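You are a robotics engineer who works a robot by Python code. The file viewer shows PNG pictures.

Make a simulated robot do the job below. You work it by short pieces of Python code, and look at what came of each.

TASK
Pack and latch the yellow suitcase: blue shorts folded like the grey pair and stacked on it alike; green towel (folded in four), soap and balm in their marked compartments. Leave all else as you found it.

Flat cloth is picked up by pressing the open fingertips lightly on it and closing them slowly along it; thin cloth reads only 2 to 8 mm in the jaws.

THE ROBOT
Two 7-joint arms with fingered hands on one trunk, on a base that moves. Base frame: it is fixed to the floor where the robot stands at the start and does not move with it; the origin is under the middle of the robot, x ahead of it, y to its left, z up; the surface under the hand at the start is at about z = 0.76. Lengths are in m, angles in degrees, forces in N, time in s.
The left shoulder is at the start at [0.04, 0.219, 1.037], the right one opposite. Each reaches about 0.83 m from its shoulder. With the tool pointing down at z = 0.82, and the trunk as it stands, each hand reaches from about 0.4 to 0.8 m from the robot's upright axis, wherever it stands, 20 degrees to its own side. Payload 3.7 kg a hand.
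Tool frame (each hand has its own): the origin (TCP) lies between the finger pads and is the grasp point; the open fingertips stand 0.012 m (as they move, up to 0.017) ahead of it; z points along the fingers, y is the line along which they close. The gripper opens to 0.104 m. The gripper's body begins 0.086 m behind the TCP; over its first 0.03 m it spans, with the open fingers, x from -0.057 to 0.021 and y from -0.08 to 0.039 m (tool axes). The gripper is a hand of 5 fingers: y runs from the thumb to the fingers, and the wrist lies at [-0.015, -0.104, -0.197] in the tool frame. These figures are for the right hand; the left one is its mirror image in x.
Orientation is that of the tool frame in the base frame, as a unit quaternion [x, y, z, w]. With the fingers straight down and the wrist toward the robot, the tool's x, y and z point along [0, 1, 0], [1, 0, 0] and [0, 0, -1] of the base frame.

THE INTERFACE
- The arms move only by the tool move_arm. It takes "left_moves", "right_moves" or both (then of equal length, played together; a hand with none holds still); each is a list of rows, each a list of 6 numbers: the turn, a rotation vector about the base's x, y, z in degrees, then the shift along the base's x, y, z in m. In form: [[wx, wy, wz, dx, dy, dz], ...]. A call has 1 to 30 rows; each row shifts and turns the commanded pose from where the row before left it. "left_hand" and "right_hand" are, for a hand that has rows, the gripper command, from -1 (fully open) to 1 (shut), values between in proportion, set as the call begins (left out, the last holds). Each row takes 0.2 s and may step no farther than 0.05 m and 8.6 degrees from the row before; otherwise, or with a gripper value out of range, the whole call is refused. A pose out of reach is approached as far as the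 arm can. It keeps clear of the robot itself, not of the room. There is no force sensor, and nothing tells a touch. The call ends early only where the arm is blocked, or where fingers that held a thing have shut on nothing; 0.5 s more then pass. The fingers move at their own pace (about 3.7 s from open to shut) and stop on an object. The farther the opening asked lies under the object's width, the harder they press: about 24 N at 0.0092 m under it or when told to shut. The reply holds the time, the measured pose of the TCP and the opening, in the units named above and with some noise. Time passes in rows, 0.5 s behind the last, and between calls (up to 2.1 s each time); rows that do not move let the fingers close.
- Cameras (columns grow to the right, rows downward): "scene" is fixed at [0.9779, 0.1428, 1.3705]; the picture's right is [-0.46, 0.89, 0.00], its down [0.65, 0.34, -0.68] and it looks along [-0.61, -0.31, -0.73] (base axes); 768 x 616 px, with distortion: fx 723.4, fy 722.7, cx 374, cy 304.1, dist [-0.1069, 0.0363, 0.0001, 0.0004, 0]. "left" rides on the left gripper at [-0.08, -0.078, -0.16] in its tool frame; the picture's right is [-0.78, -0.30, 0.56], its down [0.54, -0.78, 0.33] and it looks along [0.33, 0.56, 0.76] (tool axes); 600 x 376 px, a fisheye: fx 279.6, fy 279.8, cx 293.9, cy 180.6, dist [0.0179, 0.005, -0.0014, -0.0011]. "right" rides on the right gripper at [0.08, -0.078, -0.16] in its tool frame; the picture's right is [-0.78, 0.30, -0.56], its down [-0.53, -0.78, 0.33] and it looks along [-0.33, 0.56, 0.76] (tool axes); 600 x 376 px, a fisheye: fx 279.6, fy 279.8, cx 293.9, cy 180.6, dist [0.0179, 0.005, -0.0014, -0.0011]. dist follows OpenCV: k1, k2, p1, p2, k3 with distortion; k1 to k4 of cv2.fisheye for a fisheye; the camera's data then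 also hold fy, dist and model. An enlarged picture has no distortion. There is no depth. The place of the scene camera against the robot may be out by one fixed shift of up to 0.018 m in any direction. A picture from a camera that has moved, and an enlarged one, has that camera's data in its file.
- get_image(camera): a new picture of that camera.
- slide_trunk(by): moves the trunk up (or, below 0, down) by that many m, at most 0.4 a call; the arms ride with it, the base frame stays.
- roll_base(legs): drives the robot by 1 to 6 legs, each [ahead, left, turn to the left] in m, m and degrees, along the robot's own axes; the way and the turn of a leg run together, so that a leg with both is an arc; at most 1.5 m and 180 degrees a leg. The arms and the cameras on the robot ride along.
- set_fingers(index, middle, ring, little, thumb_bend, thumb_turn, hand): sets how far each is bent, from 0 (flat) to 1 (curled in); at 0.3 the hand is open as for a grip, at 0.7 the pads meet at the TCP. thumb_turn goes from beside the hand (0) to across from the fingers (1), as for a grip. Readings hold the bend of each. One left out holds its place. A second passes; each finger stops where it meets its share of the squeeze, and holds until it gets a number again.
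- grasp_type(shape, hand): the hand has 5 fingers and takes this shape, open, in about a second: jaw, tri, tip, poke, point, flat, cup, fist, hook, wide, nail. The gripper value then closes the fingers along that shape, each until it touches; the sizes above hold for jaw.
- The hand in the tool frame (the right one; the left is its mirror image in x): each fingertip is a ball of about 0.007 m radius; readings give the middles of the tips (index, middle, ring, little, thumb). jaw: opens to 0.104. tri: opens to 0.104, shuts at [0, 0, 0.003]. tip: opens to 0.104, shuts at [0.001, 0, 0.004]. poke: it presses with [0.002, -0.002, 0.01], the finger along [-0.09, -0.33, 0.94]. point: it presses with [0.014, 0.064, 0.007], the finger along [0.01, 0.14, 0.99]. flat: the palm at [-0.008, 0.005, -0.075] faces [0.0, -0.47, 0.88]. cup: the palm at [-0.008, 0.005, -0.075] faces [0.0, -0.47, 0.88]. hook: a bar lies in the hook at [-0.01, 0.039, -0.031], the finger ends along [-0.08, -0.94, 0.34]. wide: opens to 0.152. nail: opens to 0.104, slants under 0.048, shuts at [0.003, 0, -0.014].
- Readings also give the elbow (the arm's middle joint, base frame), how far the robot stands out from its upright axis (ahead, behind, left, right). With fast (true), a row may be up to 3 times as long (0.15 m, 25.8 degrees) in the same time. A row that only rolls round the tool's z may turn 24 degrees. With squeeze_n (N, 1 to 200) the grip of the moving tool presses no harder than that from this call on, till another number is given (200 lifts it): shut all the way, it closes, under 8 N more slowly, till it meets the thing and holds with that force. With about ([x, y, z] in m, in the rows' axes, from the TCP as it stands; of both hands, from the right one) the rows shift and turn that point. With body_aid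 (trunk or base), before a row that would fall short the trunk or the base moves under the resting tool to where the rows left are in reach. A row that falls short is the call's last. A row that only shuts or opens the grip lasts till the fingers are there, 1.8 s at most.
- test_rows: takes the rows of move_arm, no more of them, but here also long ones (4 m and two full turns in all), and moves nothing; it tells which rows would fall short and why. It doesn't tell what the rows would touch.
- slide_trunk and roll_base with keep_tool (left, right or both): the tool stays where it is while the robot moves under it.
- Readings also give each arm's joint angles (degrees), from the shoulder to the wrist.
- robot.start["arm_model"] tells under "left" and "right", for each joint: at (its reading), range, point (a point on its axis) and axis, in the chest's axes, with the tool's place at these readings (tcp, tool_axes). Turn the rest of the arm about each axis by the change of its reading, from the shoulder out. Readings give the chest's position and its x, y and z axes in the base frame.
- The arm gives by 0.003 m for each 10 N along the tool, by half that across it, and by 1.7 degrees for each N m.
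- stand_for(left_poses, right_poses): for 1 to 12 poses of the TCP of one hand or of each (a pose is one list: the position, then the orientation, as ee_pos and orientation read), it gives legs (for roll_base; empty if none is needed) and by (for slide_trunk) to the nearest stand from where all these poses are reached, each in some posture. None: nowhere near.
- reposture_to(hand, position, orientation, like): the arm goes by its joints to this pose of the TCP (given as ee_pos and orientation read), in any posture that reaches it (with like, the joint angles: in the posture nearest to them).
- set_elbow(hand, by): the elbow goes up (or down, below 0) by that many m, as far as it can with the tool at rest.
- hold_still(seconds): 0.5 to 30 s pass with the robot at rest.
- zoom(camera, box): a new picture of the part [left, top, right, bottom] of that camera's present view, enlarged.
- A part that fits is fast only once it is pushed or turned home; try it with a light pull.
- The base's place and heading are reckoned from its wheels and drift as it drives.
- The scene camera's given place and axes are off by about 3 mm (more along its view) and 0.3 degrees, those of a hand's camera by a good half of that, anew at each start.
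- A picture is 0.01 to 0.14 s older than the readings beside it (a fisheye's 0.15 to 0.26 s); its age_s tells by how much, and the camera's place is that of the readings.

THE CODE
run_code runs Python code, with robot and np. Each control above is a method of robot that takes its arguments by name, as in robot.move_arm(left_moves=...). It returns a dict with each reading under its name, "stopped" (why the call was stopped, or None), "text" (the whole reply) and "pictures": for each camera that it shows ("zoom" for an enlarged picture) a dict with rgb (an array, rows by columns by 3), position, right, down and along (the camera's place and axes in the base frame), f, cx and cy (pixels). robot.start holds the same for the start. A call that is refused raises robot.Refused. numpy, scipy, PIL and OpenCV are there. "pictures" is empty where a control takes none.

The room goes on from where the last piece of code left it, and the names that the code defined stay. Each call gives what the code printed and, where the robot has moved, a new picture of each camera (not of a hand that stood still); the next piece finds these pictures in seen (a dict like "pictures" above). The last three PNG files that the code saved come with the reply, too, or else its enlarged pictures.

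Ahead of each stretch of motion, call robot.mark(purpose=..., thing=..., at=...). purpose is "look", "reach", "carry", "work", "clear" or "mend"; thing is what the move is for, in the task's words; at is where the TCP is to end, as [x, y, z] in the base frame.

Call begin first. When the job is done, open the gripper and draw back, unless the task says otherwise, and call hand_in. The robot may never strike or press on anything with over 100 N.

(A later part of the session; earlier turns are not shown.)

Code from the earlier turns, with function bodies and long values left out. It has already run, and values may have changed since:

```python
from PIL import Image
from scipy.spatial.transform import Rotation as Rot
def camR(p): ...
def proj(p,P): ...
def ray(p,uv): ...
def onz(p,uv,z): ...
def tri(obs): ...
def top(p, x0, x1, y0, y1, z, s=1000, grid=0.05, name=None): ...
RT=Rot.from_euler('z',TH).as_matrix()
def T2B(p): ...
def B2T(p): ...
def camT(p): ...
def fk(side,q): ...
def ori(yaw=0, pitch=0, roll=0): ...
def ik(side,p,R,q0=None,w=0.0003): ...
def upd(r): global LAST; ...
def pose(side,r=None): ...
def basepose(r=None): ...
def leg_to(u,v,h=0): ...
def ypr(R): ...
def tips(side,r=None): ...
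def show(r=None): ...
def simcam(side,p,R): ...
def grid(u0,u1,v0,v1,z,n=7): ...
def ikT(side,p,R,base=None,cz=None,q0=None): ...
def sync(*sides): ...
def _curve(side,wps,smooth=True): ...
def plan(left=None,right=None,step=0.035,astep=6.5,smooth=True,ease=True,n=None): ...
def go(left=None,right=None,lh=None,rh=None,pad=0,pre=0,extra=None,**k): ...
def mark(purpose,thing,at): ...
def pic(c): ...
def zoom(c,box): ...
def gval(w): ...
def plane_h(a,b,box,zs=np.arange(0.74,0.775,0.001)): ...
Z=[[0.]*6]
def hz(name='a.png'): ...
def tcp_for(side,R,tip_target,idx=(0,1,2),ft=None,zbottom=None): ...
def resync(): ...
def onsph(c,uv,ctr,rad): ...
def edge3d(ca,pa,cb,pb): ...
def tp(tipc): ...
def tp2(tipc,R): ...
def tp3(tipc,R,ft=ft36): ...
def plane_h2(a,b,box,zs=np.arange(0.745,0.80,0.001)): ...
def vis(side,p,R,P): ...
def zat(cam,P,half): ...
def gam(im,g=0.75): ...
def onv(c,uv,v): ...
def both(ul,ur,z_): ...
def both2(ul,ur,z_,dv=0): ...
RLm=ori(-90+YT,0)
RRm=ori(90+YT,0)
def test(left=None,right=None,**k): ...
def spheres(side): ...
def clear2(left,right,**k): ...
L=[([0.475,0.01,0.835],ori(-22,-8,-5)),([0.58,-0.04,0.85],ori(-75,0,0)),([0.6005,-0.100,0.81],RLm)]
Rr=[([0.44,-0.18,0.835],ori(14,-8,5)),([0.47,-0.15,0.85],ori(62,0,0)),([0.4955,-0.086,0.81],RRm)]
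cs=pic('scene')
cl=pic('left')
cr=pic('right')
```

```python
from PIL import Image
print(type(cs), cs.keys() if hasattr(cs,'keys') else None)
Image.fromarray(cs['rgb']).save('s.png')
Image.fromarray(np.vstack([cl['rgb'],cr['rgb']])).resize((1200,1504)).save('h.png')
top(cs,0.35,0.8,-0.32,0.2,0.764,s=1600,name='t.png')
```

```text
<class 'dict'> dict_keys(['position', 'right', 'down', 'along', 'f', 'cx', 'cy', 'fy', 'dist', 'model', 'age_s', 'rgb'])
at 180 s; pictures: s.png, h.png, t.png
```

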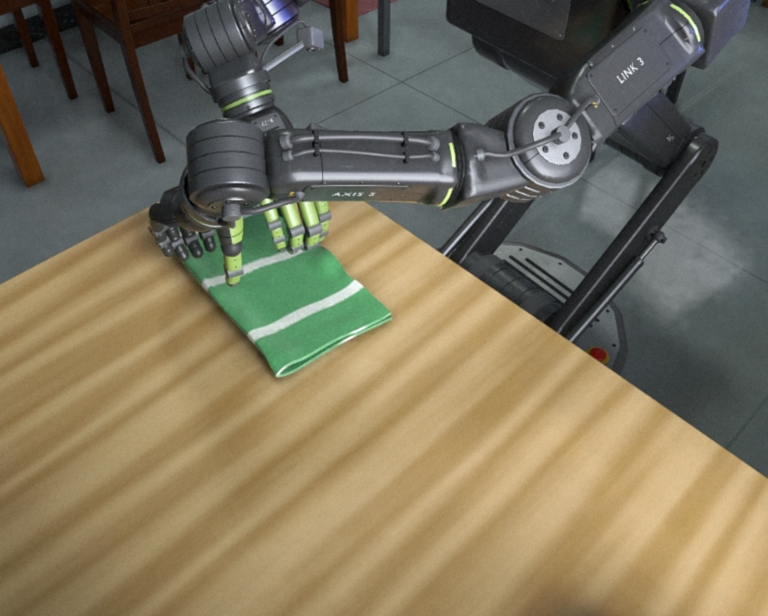

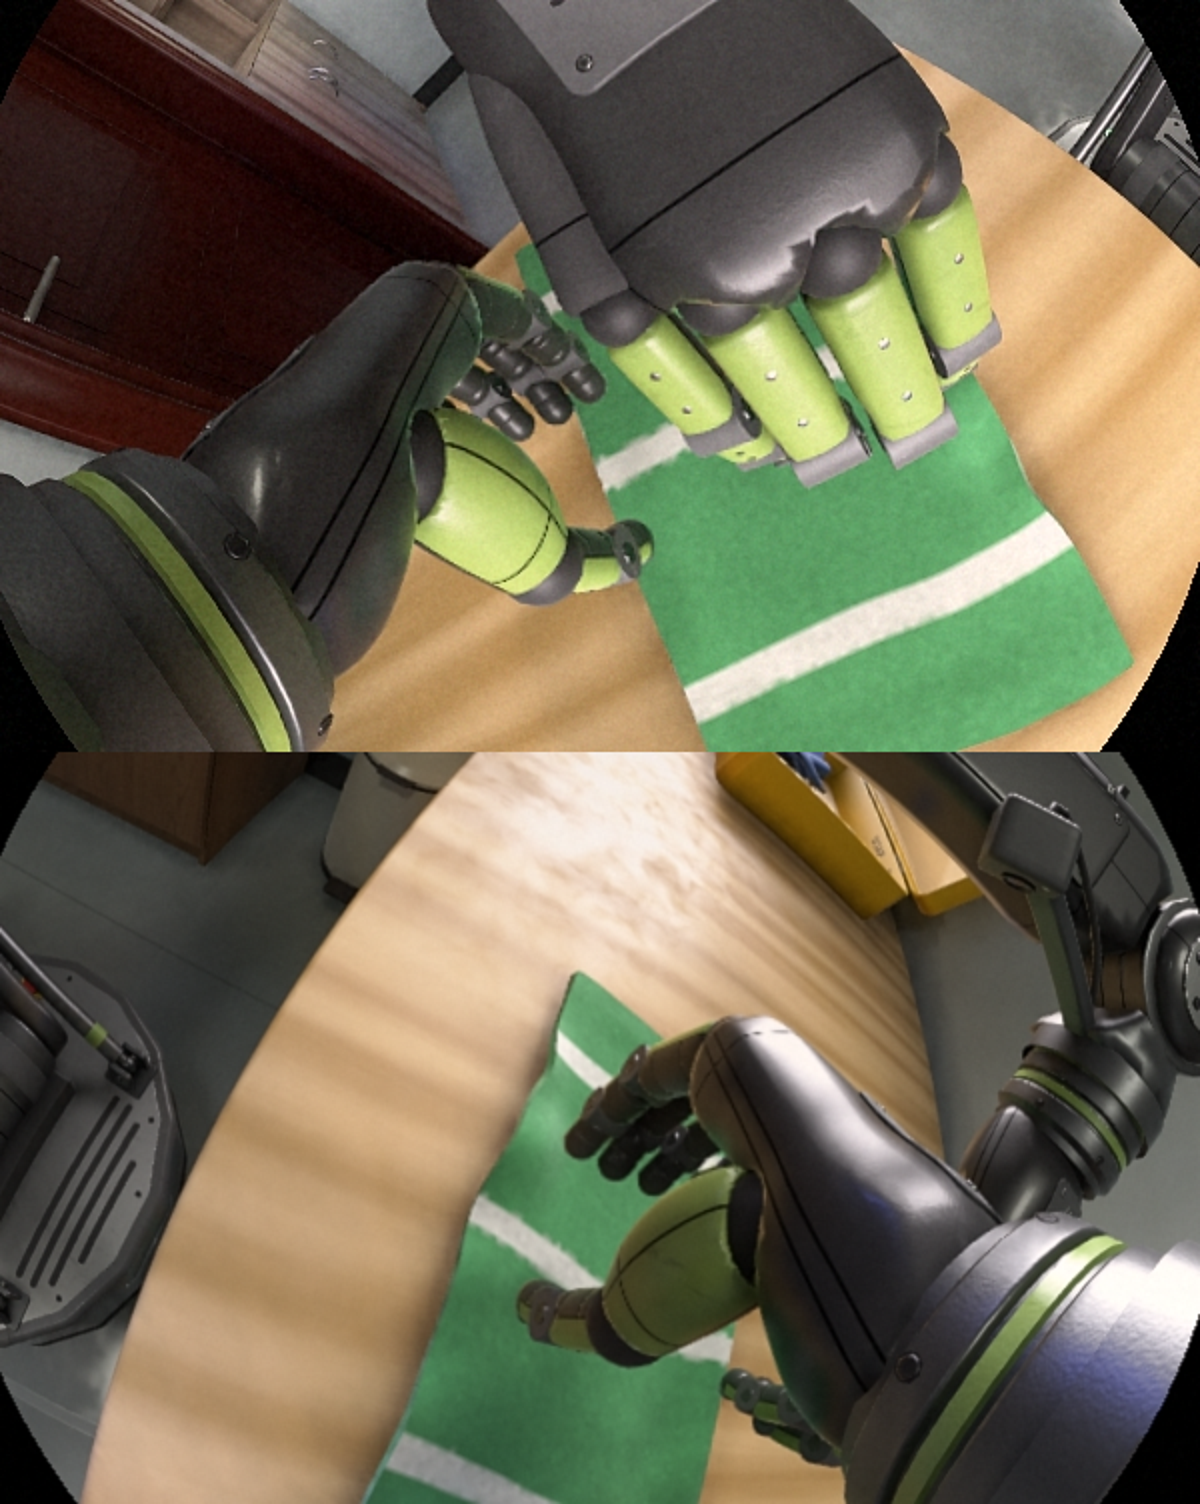

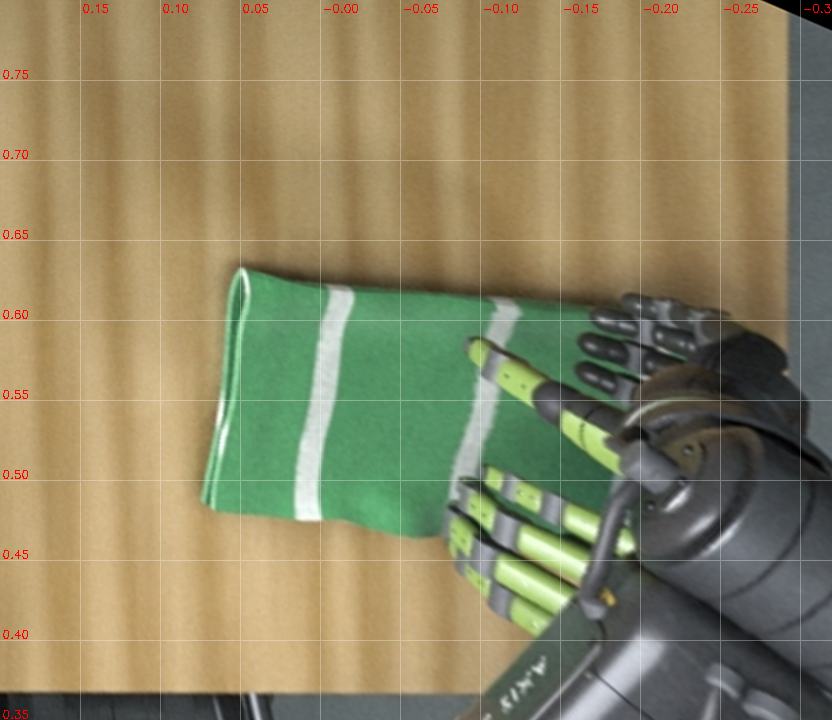

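```python
mark('reach','green towel',(0.6005,-0.102,0.769))
r=go(left=[((0.6005,-0.103,0.7695),RLm)], right=[((0.4955,-0.087,0.7695),RRm)], step=0.015)
show()
r=robot.move_arm(left_moves=Z*2,right_moves=Z*2,left_hand=1,right_hand=1); upd(r)
print(r['stopped']); show()
hz('a.png')
```

```text
off left [ 0.0008 -0.0015  0.0058] 0.5
  off right [ 0.0013 -0.0003  0.0055] 0.4
t 181.6 base [-0.0059 -0.0879 -4.5   ] chest z 1.0343
left [ 0.6013 -0.1045  0.7753] [-97.3   0.3   0.4] w 0.0477 bend [0.52, 0.52, 0.52, 0.52, 0.51, 1.0] q [71.6, 5.6, -48.2, 38.3, 82.0, -84.0, -69.7] elb [0.3622 0.1187 0.9479]
right [ 0.4968 -0.0873  0.775 ] [82.5  0.4 -0. ] w 0.0475 bend [0.52, 0.52, 0.52, 0.52, 0.52, 1.0] q [61.7, 14.3, -57.3, 79.9, 77.9, -75.7, -33.8] elb [ 0.2958 -0.3936  0.8971]
None
t 184.7 base [-0.0059 -0.0879 -4.5   ] chest z 1.0342
left [ 0.6015 -0.1061  0.7765] [-97.4   0.4   0.4] w 0.0008 bend [0.7, 0.7, 0.72, 0.72, 0.65, 1.0] q [71.8, 5.4, -48.1, 38.1, 82.1, -84.0, -69.8] elb [0.3624 0.1179 0.9479]
right [ 0.4972 -0.0875  0.7751] [82.5  0.4 -0.1] w 0.0 bend [0.7, 0.7, 0.71, 0.72, 0.65, 1.0] q [61.8, 14.2, -57.3, 79.9, 77.9, -75.7, -33.9] elb [ 0.2958 -0.3936  0.8971]
at 185 s; pictures: scene, right, left, a.png
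```

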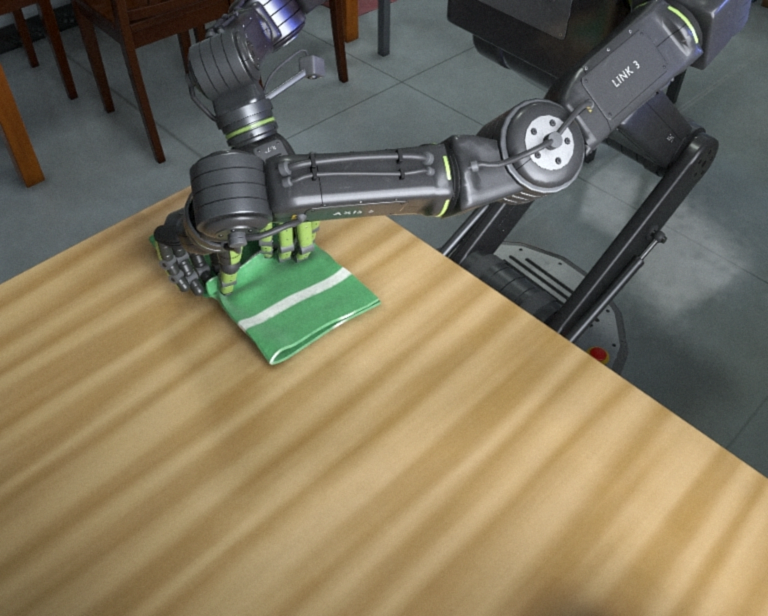

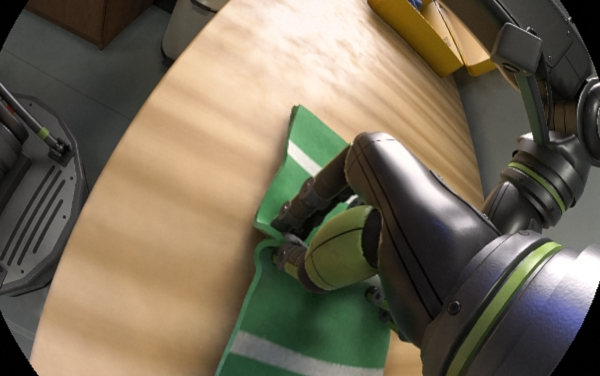

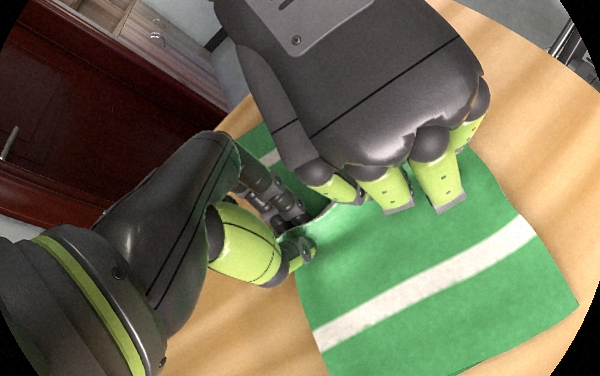

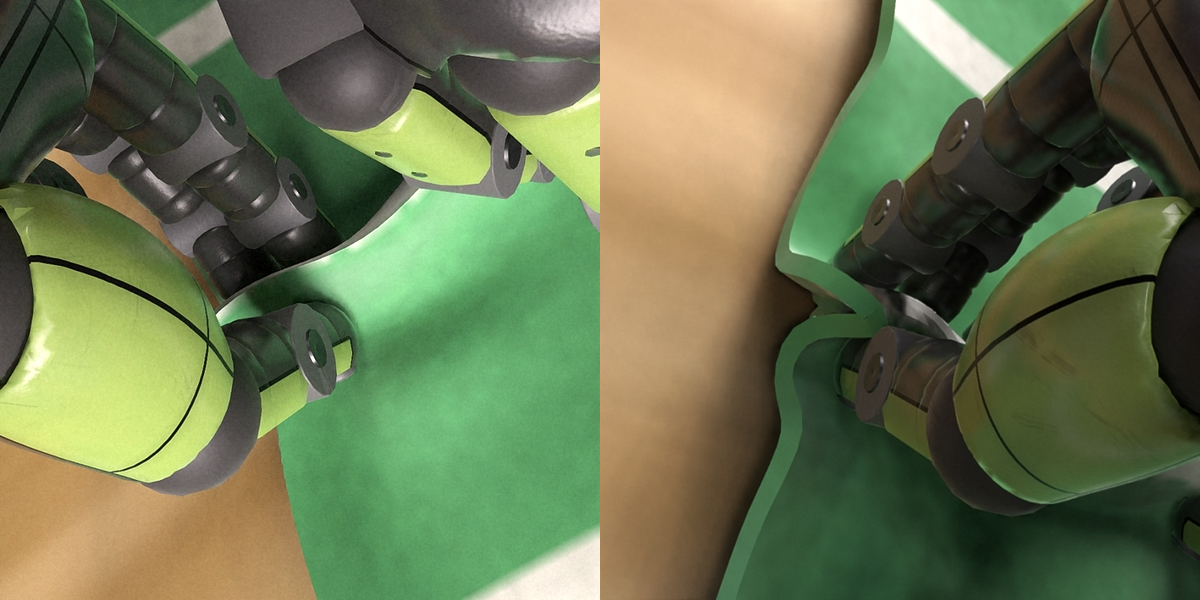

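```python
mark('work','green towel',(0.59,-0.10,0.84))
print(test(left=[((0.592,-0.102,0.84),RLm)], right=[((0.487,-0.086,0.84),RRm)]))
r=go(left=[((0.592,-0.102,0.835),RLm)], right=[((0.487,-0.086,0.835),RRm)], step=0.014)
print(r['stopped']); show()
hz('a.png')
z=zat('scene',(0.56,-0.08,0.79),130)
```

```text
test: every row is in reach
{'stopped': None, 'text': 'every row is in reach\nleft fingertips at the last pose, as now bent (base frame): [[0.518, -0.294, 0.835], [0.532, -0.303, 0.836], [0.551, -0.304, 0.839], [0.563, -0.312, 0.852], [0.532, -0.279, 0.837]]\nright fingertips at the last pose, as now bent (base frame): [[0.429, -0.238, 0.836], [0.445, -0.243, 0.836], [0.458, -0.254, 0.839], [0.471, -0.261, 0.852], [0.429, -0.258, 0.837]]', 'every row is in reach': '', 'left fingertips at the last pose, as now bent (base frame)': [[0.518, -0.294, 0.835], [0.532, -0.303, 0.836], [0.551, -0.304, 0.839], [0.563, -0.312, 0.852], [0.532, -0.279, 0.837]], 'right fingertips at the last pose, as now bent (base frame)': [[0.429, -0.238, 0.836], [0.445, -0.243, 0.836], [0.458, -0.254, 0.839], [0.471, -0.261, 0.852], [0.429, -0.258, 0.837]], 'pictures': {}}
None
t 186.3 base [-0.0059 -0.0878 -4.5   ] chest z 1.0343
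left [ 0.593  -0.1031  0.835 ] [-97.3  -0.    0. ] w 0.0 bend [0.68, 0.7, 0.72, 0.72, 0.66, 1.0] q [75.5, 8.6, -49.2, 46.4, 85.0, -88.4, -61.6] elb [0.3669 0.1352 0.968 ]
right [ 0.4885 -0.0862  0.8353] [82.5  0.1  0.1] w 0.0 bend [0.7, 0.7, 0.71, 0.72, 0.66, 1.0] q [66.9, 14.4, -54.8, 84.1, 80.2, -81.4, -27.8] elb [ 0.3069 -0.3951  0.9229]
at 186 s; pictures: scene, right, left, a.png
```

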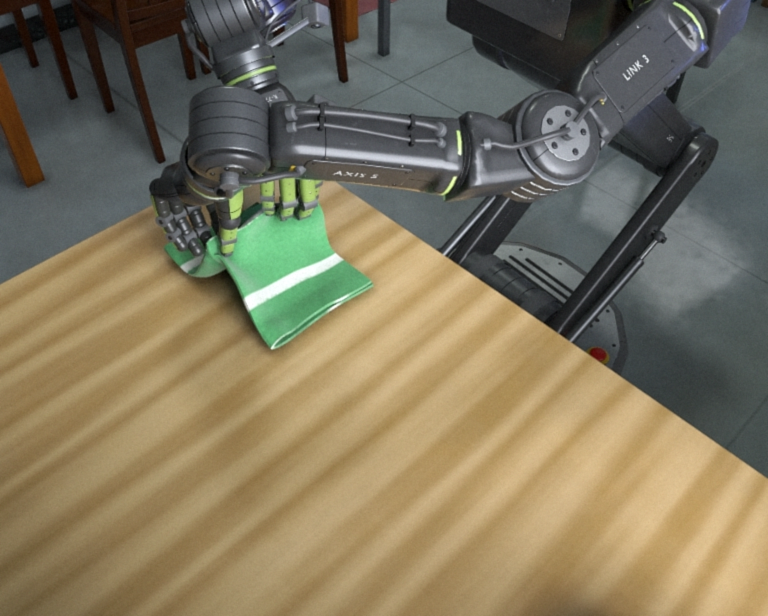

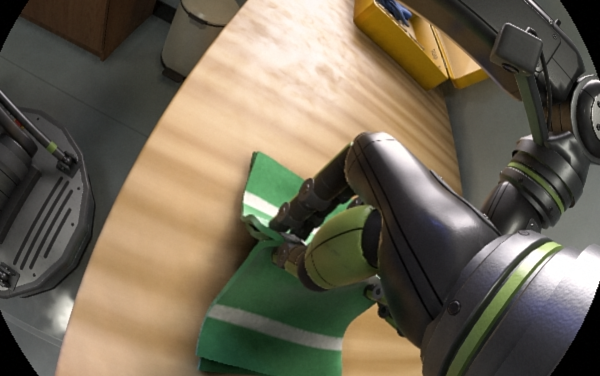

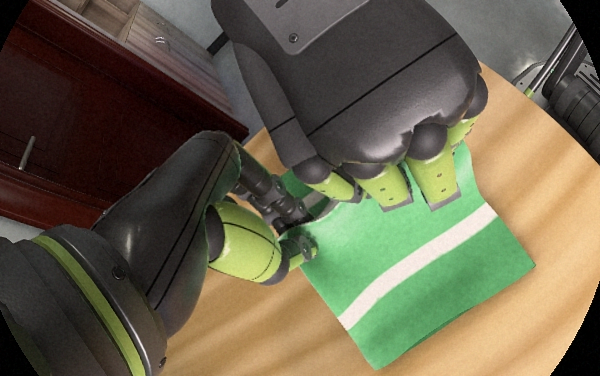

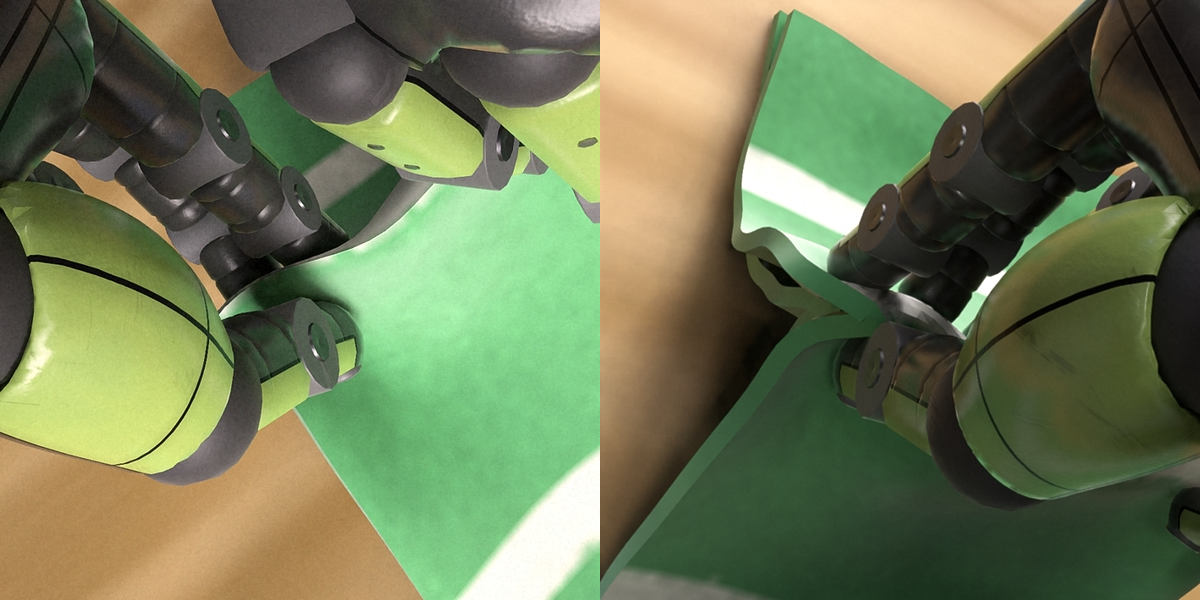

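```python
z1=zoom('right',[215,180,335,300]); z2=zoom('scene',[140,170,400,380])
a=Image.fromarray(gam(z1['rgb'],0.6) if callable(gam) else z1['rgb']).resize((800,800)); b=Image.fromarray(z2['rgb']).resize((990,800))
im=Image.new('RGB',(1790,800)); im.paste(a,(0,0)); im.paste(b,(800,0)); im.save('a.png')
```

```text
at 186 s; pictures: a.png
```

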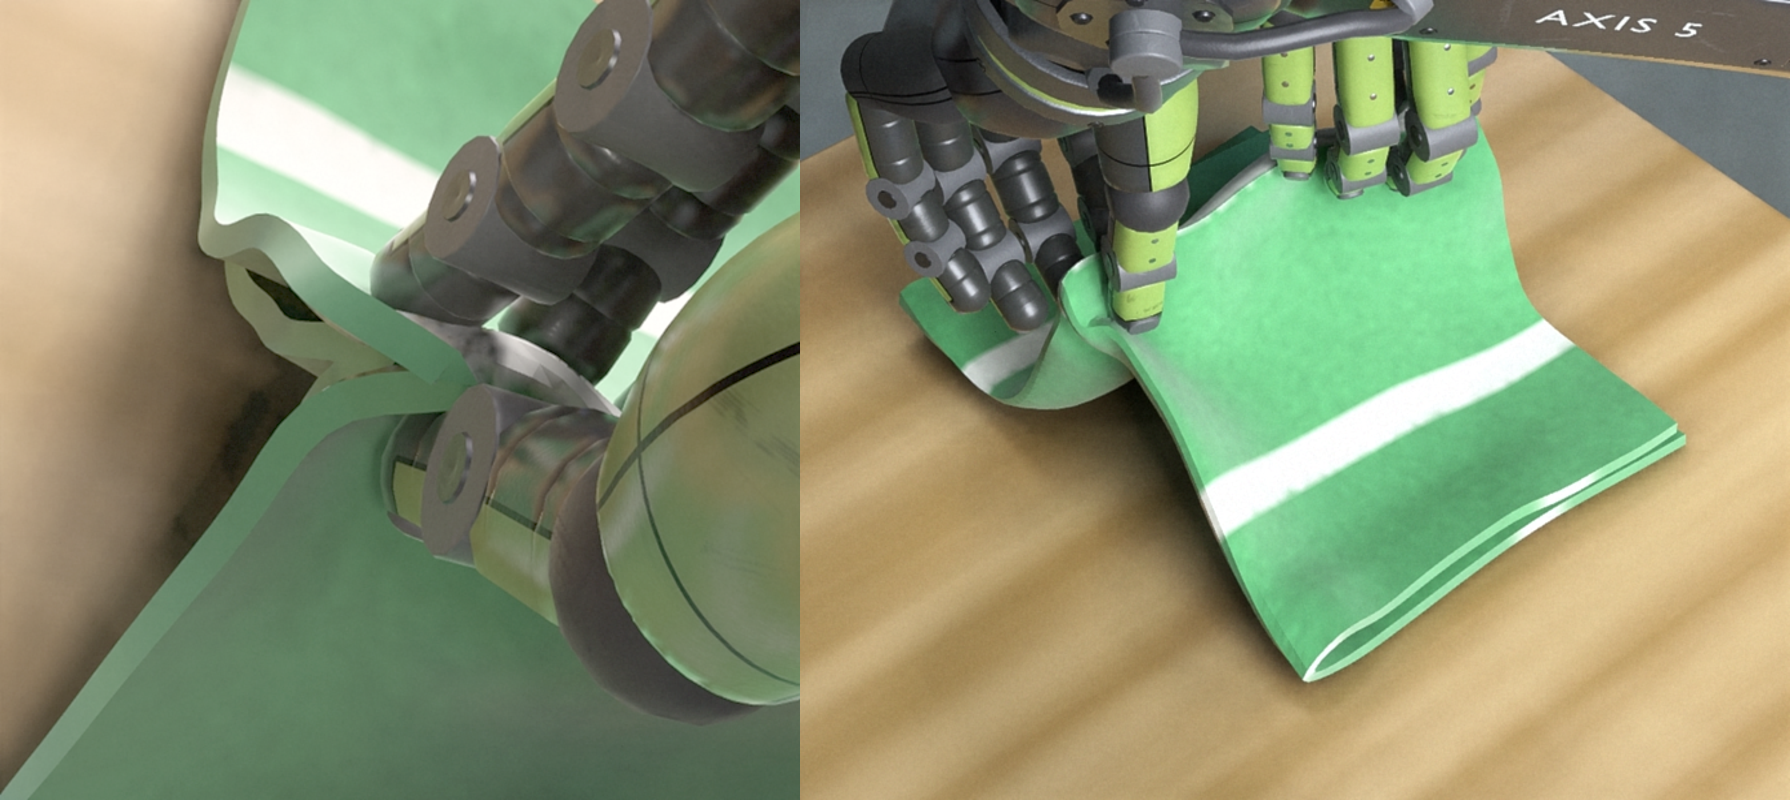

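```python
for h in (3,7,10):
    b=[0.22,0.36,h]
    for (v,z) in ((0.48,1.0),(0.50,0.92),(0.64,0.79)):
        print(h,v,z)
        for side,u,R in (('left',0.738,ori(-90)),('right',0.633,ori(90))):
            o=ikT(side,np.array([u,v,z]),R,base=b)
            print('  ',side,[np.round(x,3) if not isinstance(x,tuple) else x for x in o] if isinstance(o,(tuple,list)) else o)
```

```text
3 0.48 1.0
   left [array([  85.,   20.,  -43.,   67.,   95., -104.,  -43.]), np.float64(0.0), np.float64(0.0), array([[0.251, 0.513, 1.035],
       [0.247, 0.581, 1.035],
       [0.334, 0.619, 1.027],
       [0.544, 0.694, 1.023],
       [0.621, 0.667, 1.074],
       [0.753, 0.584, 1.197],
       [0.753, 0.551, 1.153]])]
   right [array([ 85.,   5., -51.,  86.,  87., -92.,  -8.]), np.float64(0.0), np.float64(0.0), array([[0.267, 0.212, 1.035],
       [0.27 , 0.143, 1.035],
       [0.365, 0.141, 1.026],
       [0.588, 0.15 , 1.019],
       [0.62 , 0.221, 1.074],
       [0.648, 0.376, 1.197],
       [0.648, 0.409, 1.153]])]
3 0.5 0.92
   left [array([ 75.,  25., -44.,  73.,  93., -99., -48.]), np.float64(0.0), np.float64(0.0), array([[0.251, 0.513, 1.035],
       [0.247, 0.581, 1.035],
       [0.328, 0.626, 1.012],
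       [0.526, 0.72 , 0.971],
       [0.608, 0.691, 1.012],
       [0.753, 0.604, 1.117],
       [0.753, 0.571, 1.073]])]
   right [array([ 75.,   4., -55.,  90.,  79., -86., -10.]), np.float64(0.0), np.float64(0.0), array([[0.267, 0.212, 1.035],
       [0.27 , 0.143, 1.035],
       [0.362, 0.141, 1.011],
       [0.58 , 0.153, 0.966],
       [0.615, 0.23 , 1.011],
       [0.648, 0.396, 1.117],
       [0.648, 0.429, 1.073]])]
3 0.64 0.79
   left [array([ 61.,  38., -42.,  66.,  93., -96., -73.]), np.float64(0.0), np.float64(0.0), array([[0.251, 0.513, 1.035],
       [0.247, 0.581, 1.035],
       [0.309, 0.644, 0.999],
       [0.469, 0.78 , 0.923],
       [0.564, 0.779, 0.936],
       [0.753, 0.744, 0.987],
       [0.753, 0.711, 0.943]])]
   right [array([ 67., -17., -66.,  61.,  67., -69., -19.]), np.float64(0.0), np.float64(0.0), array([[0.267, 0.212, 1.035],
       [0.27 , 0.143, 1.035],
       [0.353, 0.176, 1.   ],
       [0.542, 0.268, 0.928],
       [0.587, 0.352, 0.94 ],
       [0.648, 0.536, 0.987],
       [0.648, 0.569, 0.943]])]
7 0.48 1.0
   left [array([  87.,   14.,  -44.,   61.,   94., -104.,  -47.]), np.float64(0.0), np.float64(0.0), array([[0.24 , 0.515, 1.035],
       [0.232, 0.582, 1.035],
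       [0.32 , 0.617, 1.03 ],
       [0.533, 0.685, 1.032],
       [0.612, 0.661, 1.079],
       [0.753, 0.584, 1.197],
       [0.753, 0.551, 1.153]])]
   right [array([ 84.,   9., -50.,  90.,  87., -92.,  -5.]), np.float64(0.0), np.float64(0.0), array([[0.277, 0.215, 1.035],
       [0.285, 0.147, 1.035],
       [0.38 , 0.144, 1.025],
       [0.602, 0.15 , 1.015],
       [0.63 , 0.222, 1.072],
       [0.648, 0.376, 1.197],
       [0.648, 0.409, 1.153]])]
7 0.5 0.92
   left [array([ 77.,  19., -45.,  68.,  92., -99., -51.]), np.float64(0.0), np.float64(0.0), array([[0.24 , 0.515, 1.035],
       [0.232, 0.582, 1.035],
       [0.315, 0.625, 1.014],
       [0.517, 0.71 , 0.979],
       [0.601, 0.685, 1.017],
       [0.753, 0.604, 1.117],
       [0.753, 0.571, 1.073]])]
   right [array([ 74.,   9., -54.,  94.,  79., -86.,  -7.]), np.float64(0.0), np.float64(0.0), array([[0.277, 0.215, 1.035],
       [0.285, 0.147, 1.035],
       [0.377, 0.144, 1.01 ],
       [0.594, 0.153, 0.962],
       [0.625, 0.23 , 1.008],
       [0.648, 0.396, 1.117],
       [0.648, 0.429, 1.073]])]
7 0.64 0.79
   left [array([ 64.,  32., -44.,  60.,  92., -96., -75.]), np.float64(0.0), np.float64(0.0), array([[0.24 , 0.515, 1.035],
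       [0.232, 0.582, 1.035],
       [0.298, 0.641, 1.   ],
       [0.467, 0.768, 0.928],
       [0.562, 0.771, 0.939],
       [0.753, 0.744, 0.987],
       [0.753, 0.711, 0.943]])]
   right [array([ 67., -12., -65.,  66.,  65., -70., -16.]), np.float64(0.0), np.float64(0.0), array([[0.277, 0.215, 1.035],
       [0.285, 0.147, 1.035],
       [0.368, 0.177, 0.998],
       [0.558, 0.264, 0.921],
       [0.598, 0.35 , 0.935],
       [0.648, 0.536, 0.987],
       [0.648, 0.569, 0.943]])]
10 0.48 1.0
   left [array([  88.,   10.,  -45.,   56.,   93., -104.,  -50.]), np.float64(0.0), np.float64(0.0), array([[0.232, 0.515, 1.035],
       [0.22 , 0.583, 1.035],
       [0.31 , 0.615, 1.032],
       [0.524, 0.677, 1.039],
       [0.606, 0.656, 1.084],
       [0.753, 0.584, 1.197],
       [0.753, 0.551, 1.153]])]
   right [array([ 83.,  13., -49.,  93.,  87., -93.,  -3.]), np.float64(0.0), np.float64(0.0), array([[0.284, 0.219, 1.035],
       [0.296, 0.151, 1.035],
       [0.391, 0.146, 1.024],
       [0.613, 0.151, 1.012],
       [0.638, 0.223, 1.07 ],
       [0.648, 0.376, 1.197],
       [0.648, 0.409, 1.153]])]
10 0.5 0.92
   left [array([ 78.,  15., -46.,  64.,  92., -99., -53.]), np.float64(0.0), np.float64(0.0), array([[0.232, 0.515, 1.035],
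       [0.22 , 0.583, 1.035],
       [0.305, 0.623, 1.016],
       [0.51 , 0.703, 0.985],
       [0.596, 0.68 , 1.021],
       [0.753, 0.604, 1.117],
       [0.753, 0.571, 1.073]])]
   right [array([ 74.,  12., -53.,  97.,  79., -87.,  -5.]), np.float64(0.0), np.float64(0.0), array([[0.284, 0.219, 1.035],
       [0.296, 0.151, 1.035],
       [0.388, 0.147, 1.009],
       [0.605, 0.153, 0.959],
       [0.632, 0.231, 1.006],
       [0.648, 0.396, 1.117],
       [0.648, 0.429, 1.073]])]
10 0.64 0.79
   left [array([ 67.,  27., -46.,  55.,  91., -97., -77.]), np.float64(0.0), np.float64(0.0), array([[0.232, 0.515, 1.035],
       [0.22 , 0.583, 1.035],
       [0.289, 0.639, 1.001],
       [0.465, 0.759, 0.934],
       [0.56 , 0.765, 0.943],
       [0.753, 0.744, 0.987],
       [0.753, 0.711, 0.943]])]
   right [array([ 66.,  -8., -64.,  70.,  64., -70., -13.]), np.float64(0.0), np.float64(0.0), array([[0.284, 0.219, 1.035],
       [0.296, 0.151, 1.035],
       [0.379, 0.179, 0.996],
       [0.569, 0.262, 0.916],
       [0.606, 0.349, 0.931],
       [0.648, 0.536, 0.987],
       [0.648, 0.569, 0.943]])]
at 186 s; pictures: none, as the robot has not moved
```

```python
print([ (j['range']) for j in robot.start['arm_model']['left']['joints']] if 'joints' in robot.start['arm_model']['left'] else robot.start['arm_model']['left'].keys())
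def pre_drive(p,R,bt):
    b=basepose(); Rz=Rot.from_euler('z',b[2]-bt[2],degrees=True).as_matrix()
    q=Rz@(np.array(p)-np.array([bt[0],bt[1],0]))+np.array([b[0],b[1],0])
    return q,Rz@R
BT=[0.22,0.36,4.5]
pl,Rl=pre_drive((0.735,0.49,1.0),ori(-90),BT); pr,Rr=pre_drive((0.629,0.49,1.0),ori(90),BT)
print(pl,pr)
L=[((0.575,-0.09,0.91),RLm),(pl,Rl)]; Rw=[((0.47,-0.074,0.91),RRm),(pr,Rr)]
t=test(left=L,right=Rw); print(clear2(L,Rw))
```

```text
dict_keys(['at', 'range', 'point', 'axis', 'slides', 'tcp', 'tool_axes'])
[ 0.5231 -0.04    1.    ] [ 0.4184 -0.0234  1.    ]
test: every row is in reach
7 rows, clearance [0.012 0.012 0.012 0.012 0.012 0.012 0.012 0.012]
0.011999999999999955
at 186 s; pictures: scene
```

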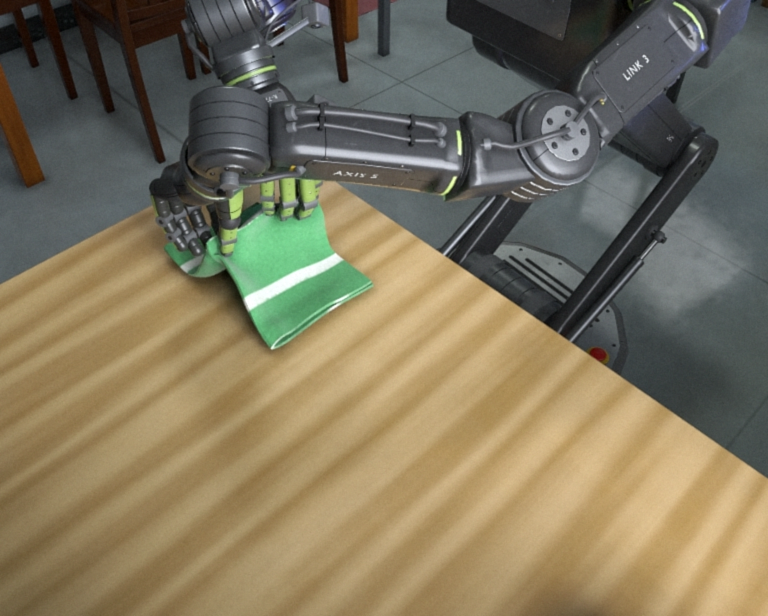

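```python
print(robot.start['arm_model']['left']['range'])
L=[((0.588,-0.100,0.90),RLm),(pl,Rl)]; Rw=[((0.483,-0.084,0.90),RRm),(pr,Rr)]
mark('work','green towel',pl)
r=go(left=L,right=Rw,step=0.022)
print(r['stopped']); show()
z2=zoom('scene',[110,40,450,340]); Image.fromarray(z2['rgb']).save('a.png')
```

```text
[[-66.0, 170.0], [-23.0, 147.0], [-147.0, 147.0], [2.0, 144.0], [-164.0, 164.0], [-115.0, 115.0], [-172.0, 172.0]]
None
t 189.0 base [-0.0059 -0.0878 -4.5   ] chest z 1.0351
left [ 0.5243 -0.0399  0.9997] [-98.5   0.1   0.1] w 0.0 bend [0.68, 0.71, 0.72, 0.72, 0.66, 1.0] q [85.5, 21.5, -45.2, 69.0, 97.6, -102.7, -42.7] elb [0.3634 0.2061 1.0259]
right [ 0.4205 -0.0236  0.9999] [81.4  0.1  0.1] w 0.0 bend [0.7, 0.7, 0.71, 0.72, 0.66, 1.0] q [84.8, 5.3, -50.9, 89.0, 86.5, -91.3, -5.2] elb [ 0.3373 -0.3483  1.0189]
at 189 s; pictures: scene, right, left, a.png
```

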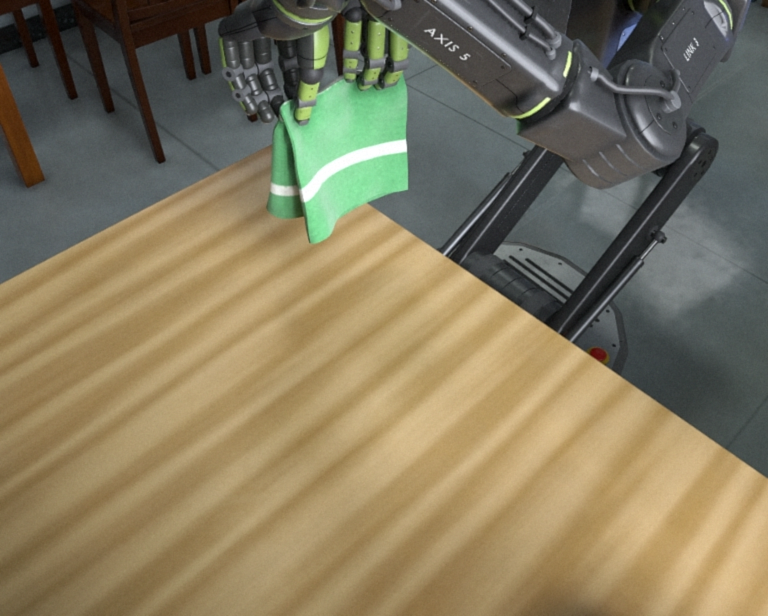

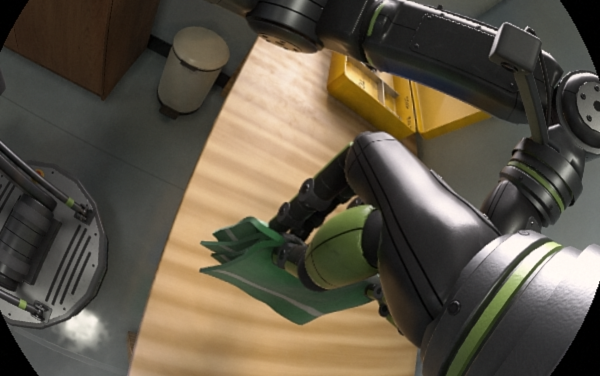

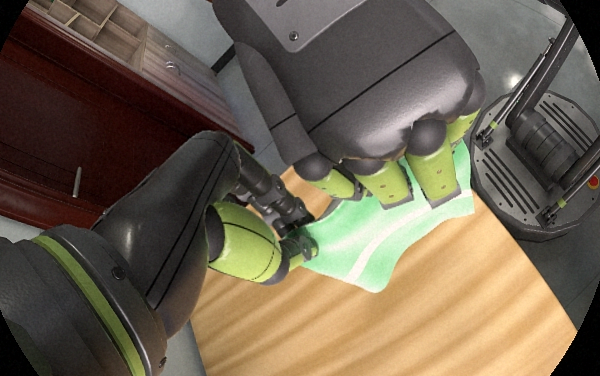

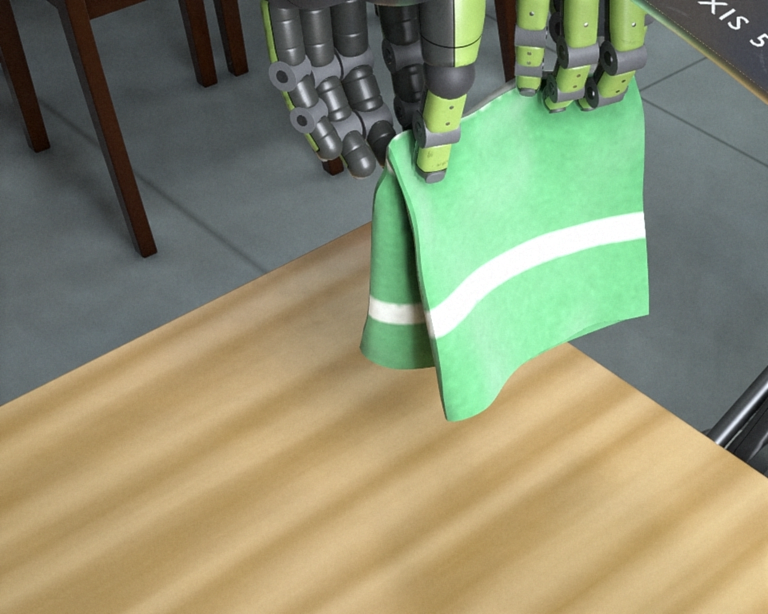

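```python
S,Lc,Rc=camT(seen['scene']),camT(seen['left']),camT(seen['right'])
print('Lhalf far',tri([(S,(312,242)),(Lc,(378,291))]))
print('Lhalf near',tri([(S,(408,190)),(Lc,(473,212))]))
print('Rhalf far',tri([(S,(268,212)),(Rc,(300,324))]))
```

```text
Lhalf far (array([0.5347, 0.0019, 0.8616]), array([0.0004, 0.0004]))
Lhalf near (array([0.4011, 0.0032, 0.8599]), array([0.0055, 0.0055]))
Rhalf far (array([ 0.538 , -0.0761,  0.8596]), array([0.0038, 0.0038]))
at 189 s; pictures: none, as the robot has not moved
```

```python
mark('carry','green towel',(0.735,0.49,1.0))
lg=leg_to(*BT); print(lg)
r=upd(robot.roll_base(legs=[lg])); print(r['stopped']); resync(); show()
```

```text
[0.22617524178087392, 0.4483011343021955, 9.0]
None
resync left [0.7289 0.4728 0.9997] [-90.622    0.3233  -0.0938]
resync right [0.6256 0.4737 0.9994] [89.7964  0.2012  0.1794]
t 192.9 base [0.2189 0.3492 3.9   ] chest z 1.035
left [0.7306 0.4734 0.9996] [-90.6   0.3   0.1] w 0.0 bend [0.68, 0.71, 0.72, 0.72, 0.66, 1.0] q [85.5, 21.4, -45.1, 68.7, 97.8, -103.0, -43.2] elb [0.5361 0.6928 1.026 ]
right [0.6263 0.4742 0.9994] [89.7  0.1  0.2] w 0.0 bend [0.7, 0.7, 0.71, 0.72, 0.66, 1.0] q [84.7, 5.3, -50.9, 89.0, 86.5, -91.3, -5.2] elb [0.5909 0.1401 1.0189]
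at 193 s; pictures: scene, right, left
```

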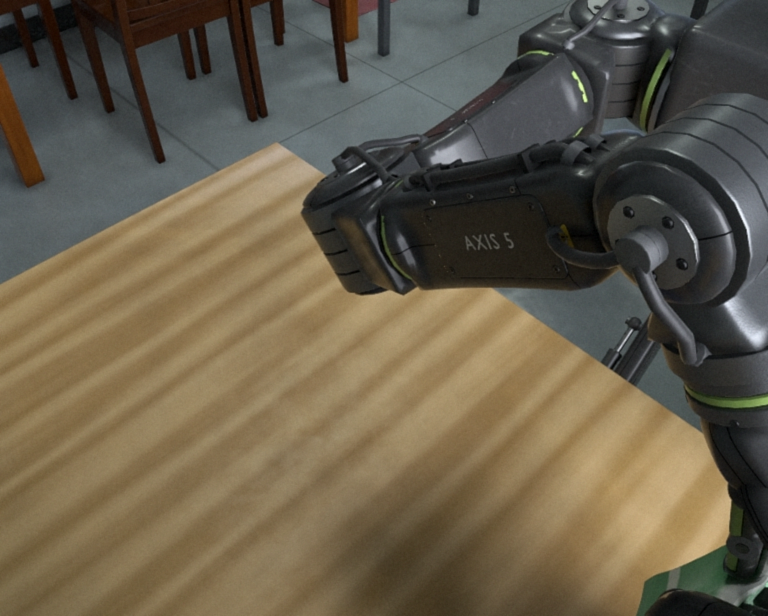

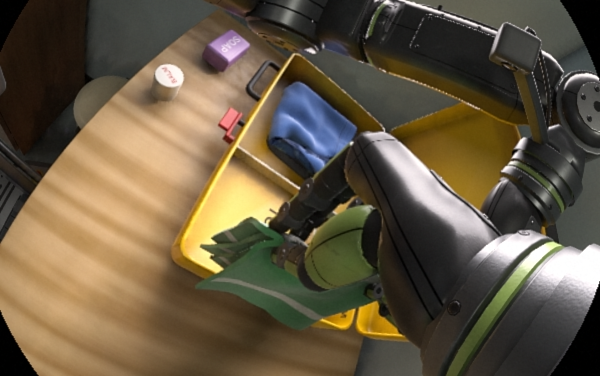

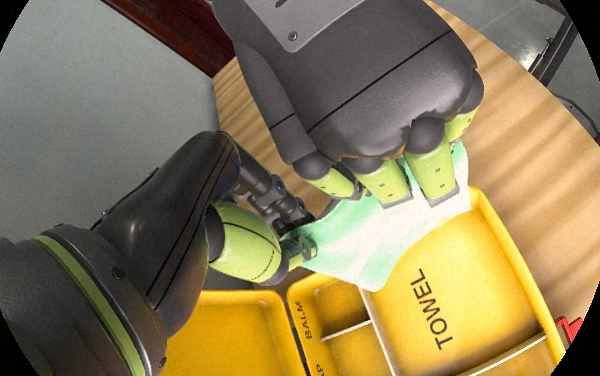

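```python
cl=pic('left'); cr=pic('right')
def two(z,u0=0.38,u1=0.95,v0=0.40,v1=0.98,s=1300,name='a.png',cams=None):
    cams=cams or (cl,cr)
    ims=[]
    for c in cams:
        top(c,u0,u1,v0,v1,z,s=s,name='_t.png'); ims.append(np.array(Image.open('_t.png').convert('RGB')))
    import os; os.remove('_t.png')
    Image.fromarray(np.hstack(ims)).save(name)
two(0.833,name='a.png'); two(0.79,name='b.png')
Image.fromarray(np.vstack([cl['rgb'],cr['rgb']])).resize((1200,1504),Image.LANCZOS).save('h.png')
CAM1=(cl,cr)
```

```text
at 195 s; pictures: a.png, b.png, h.png
```

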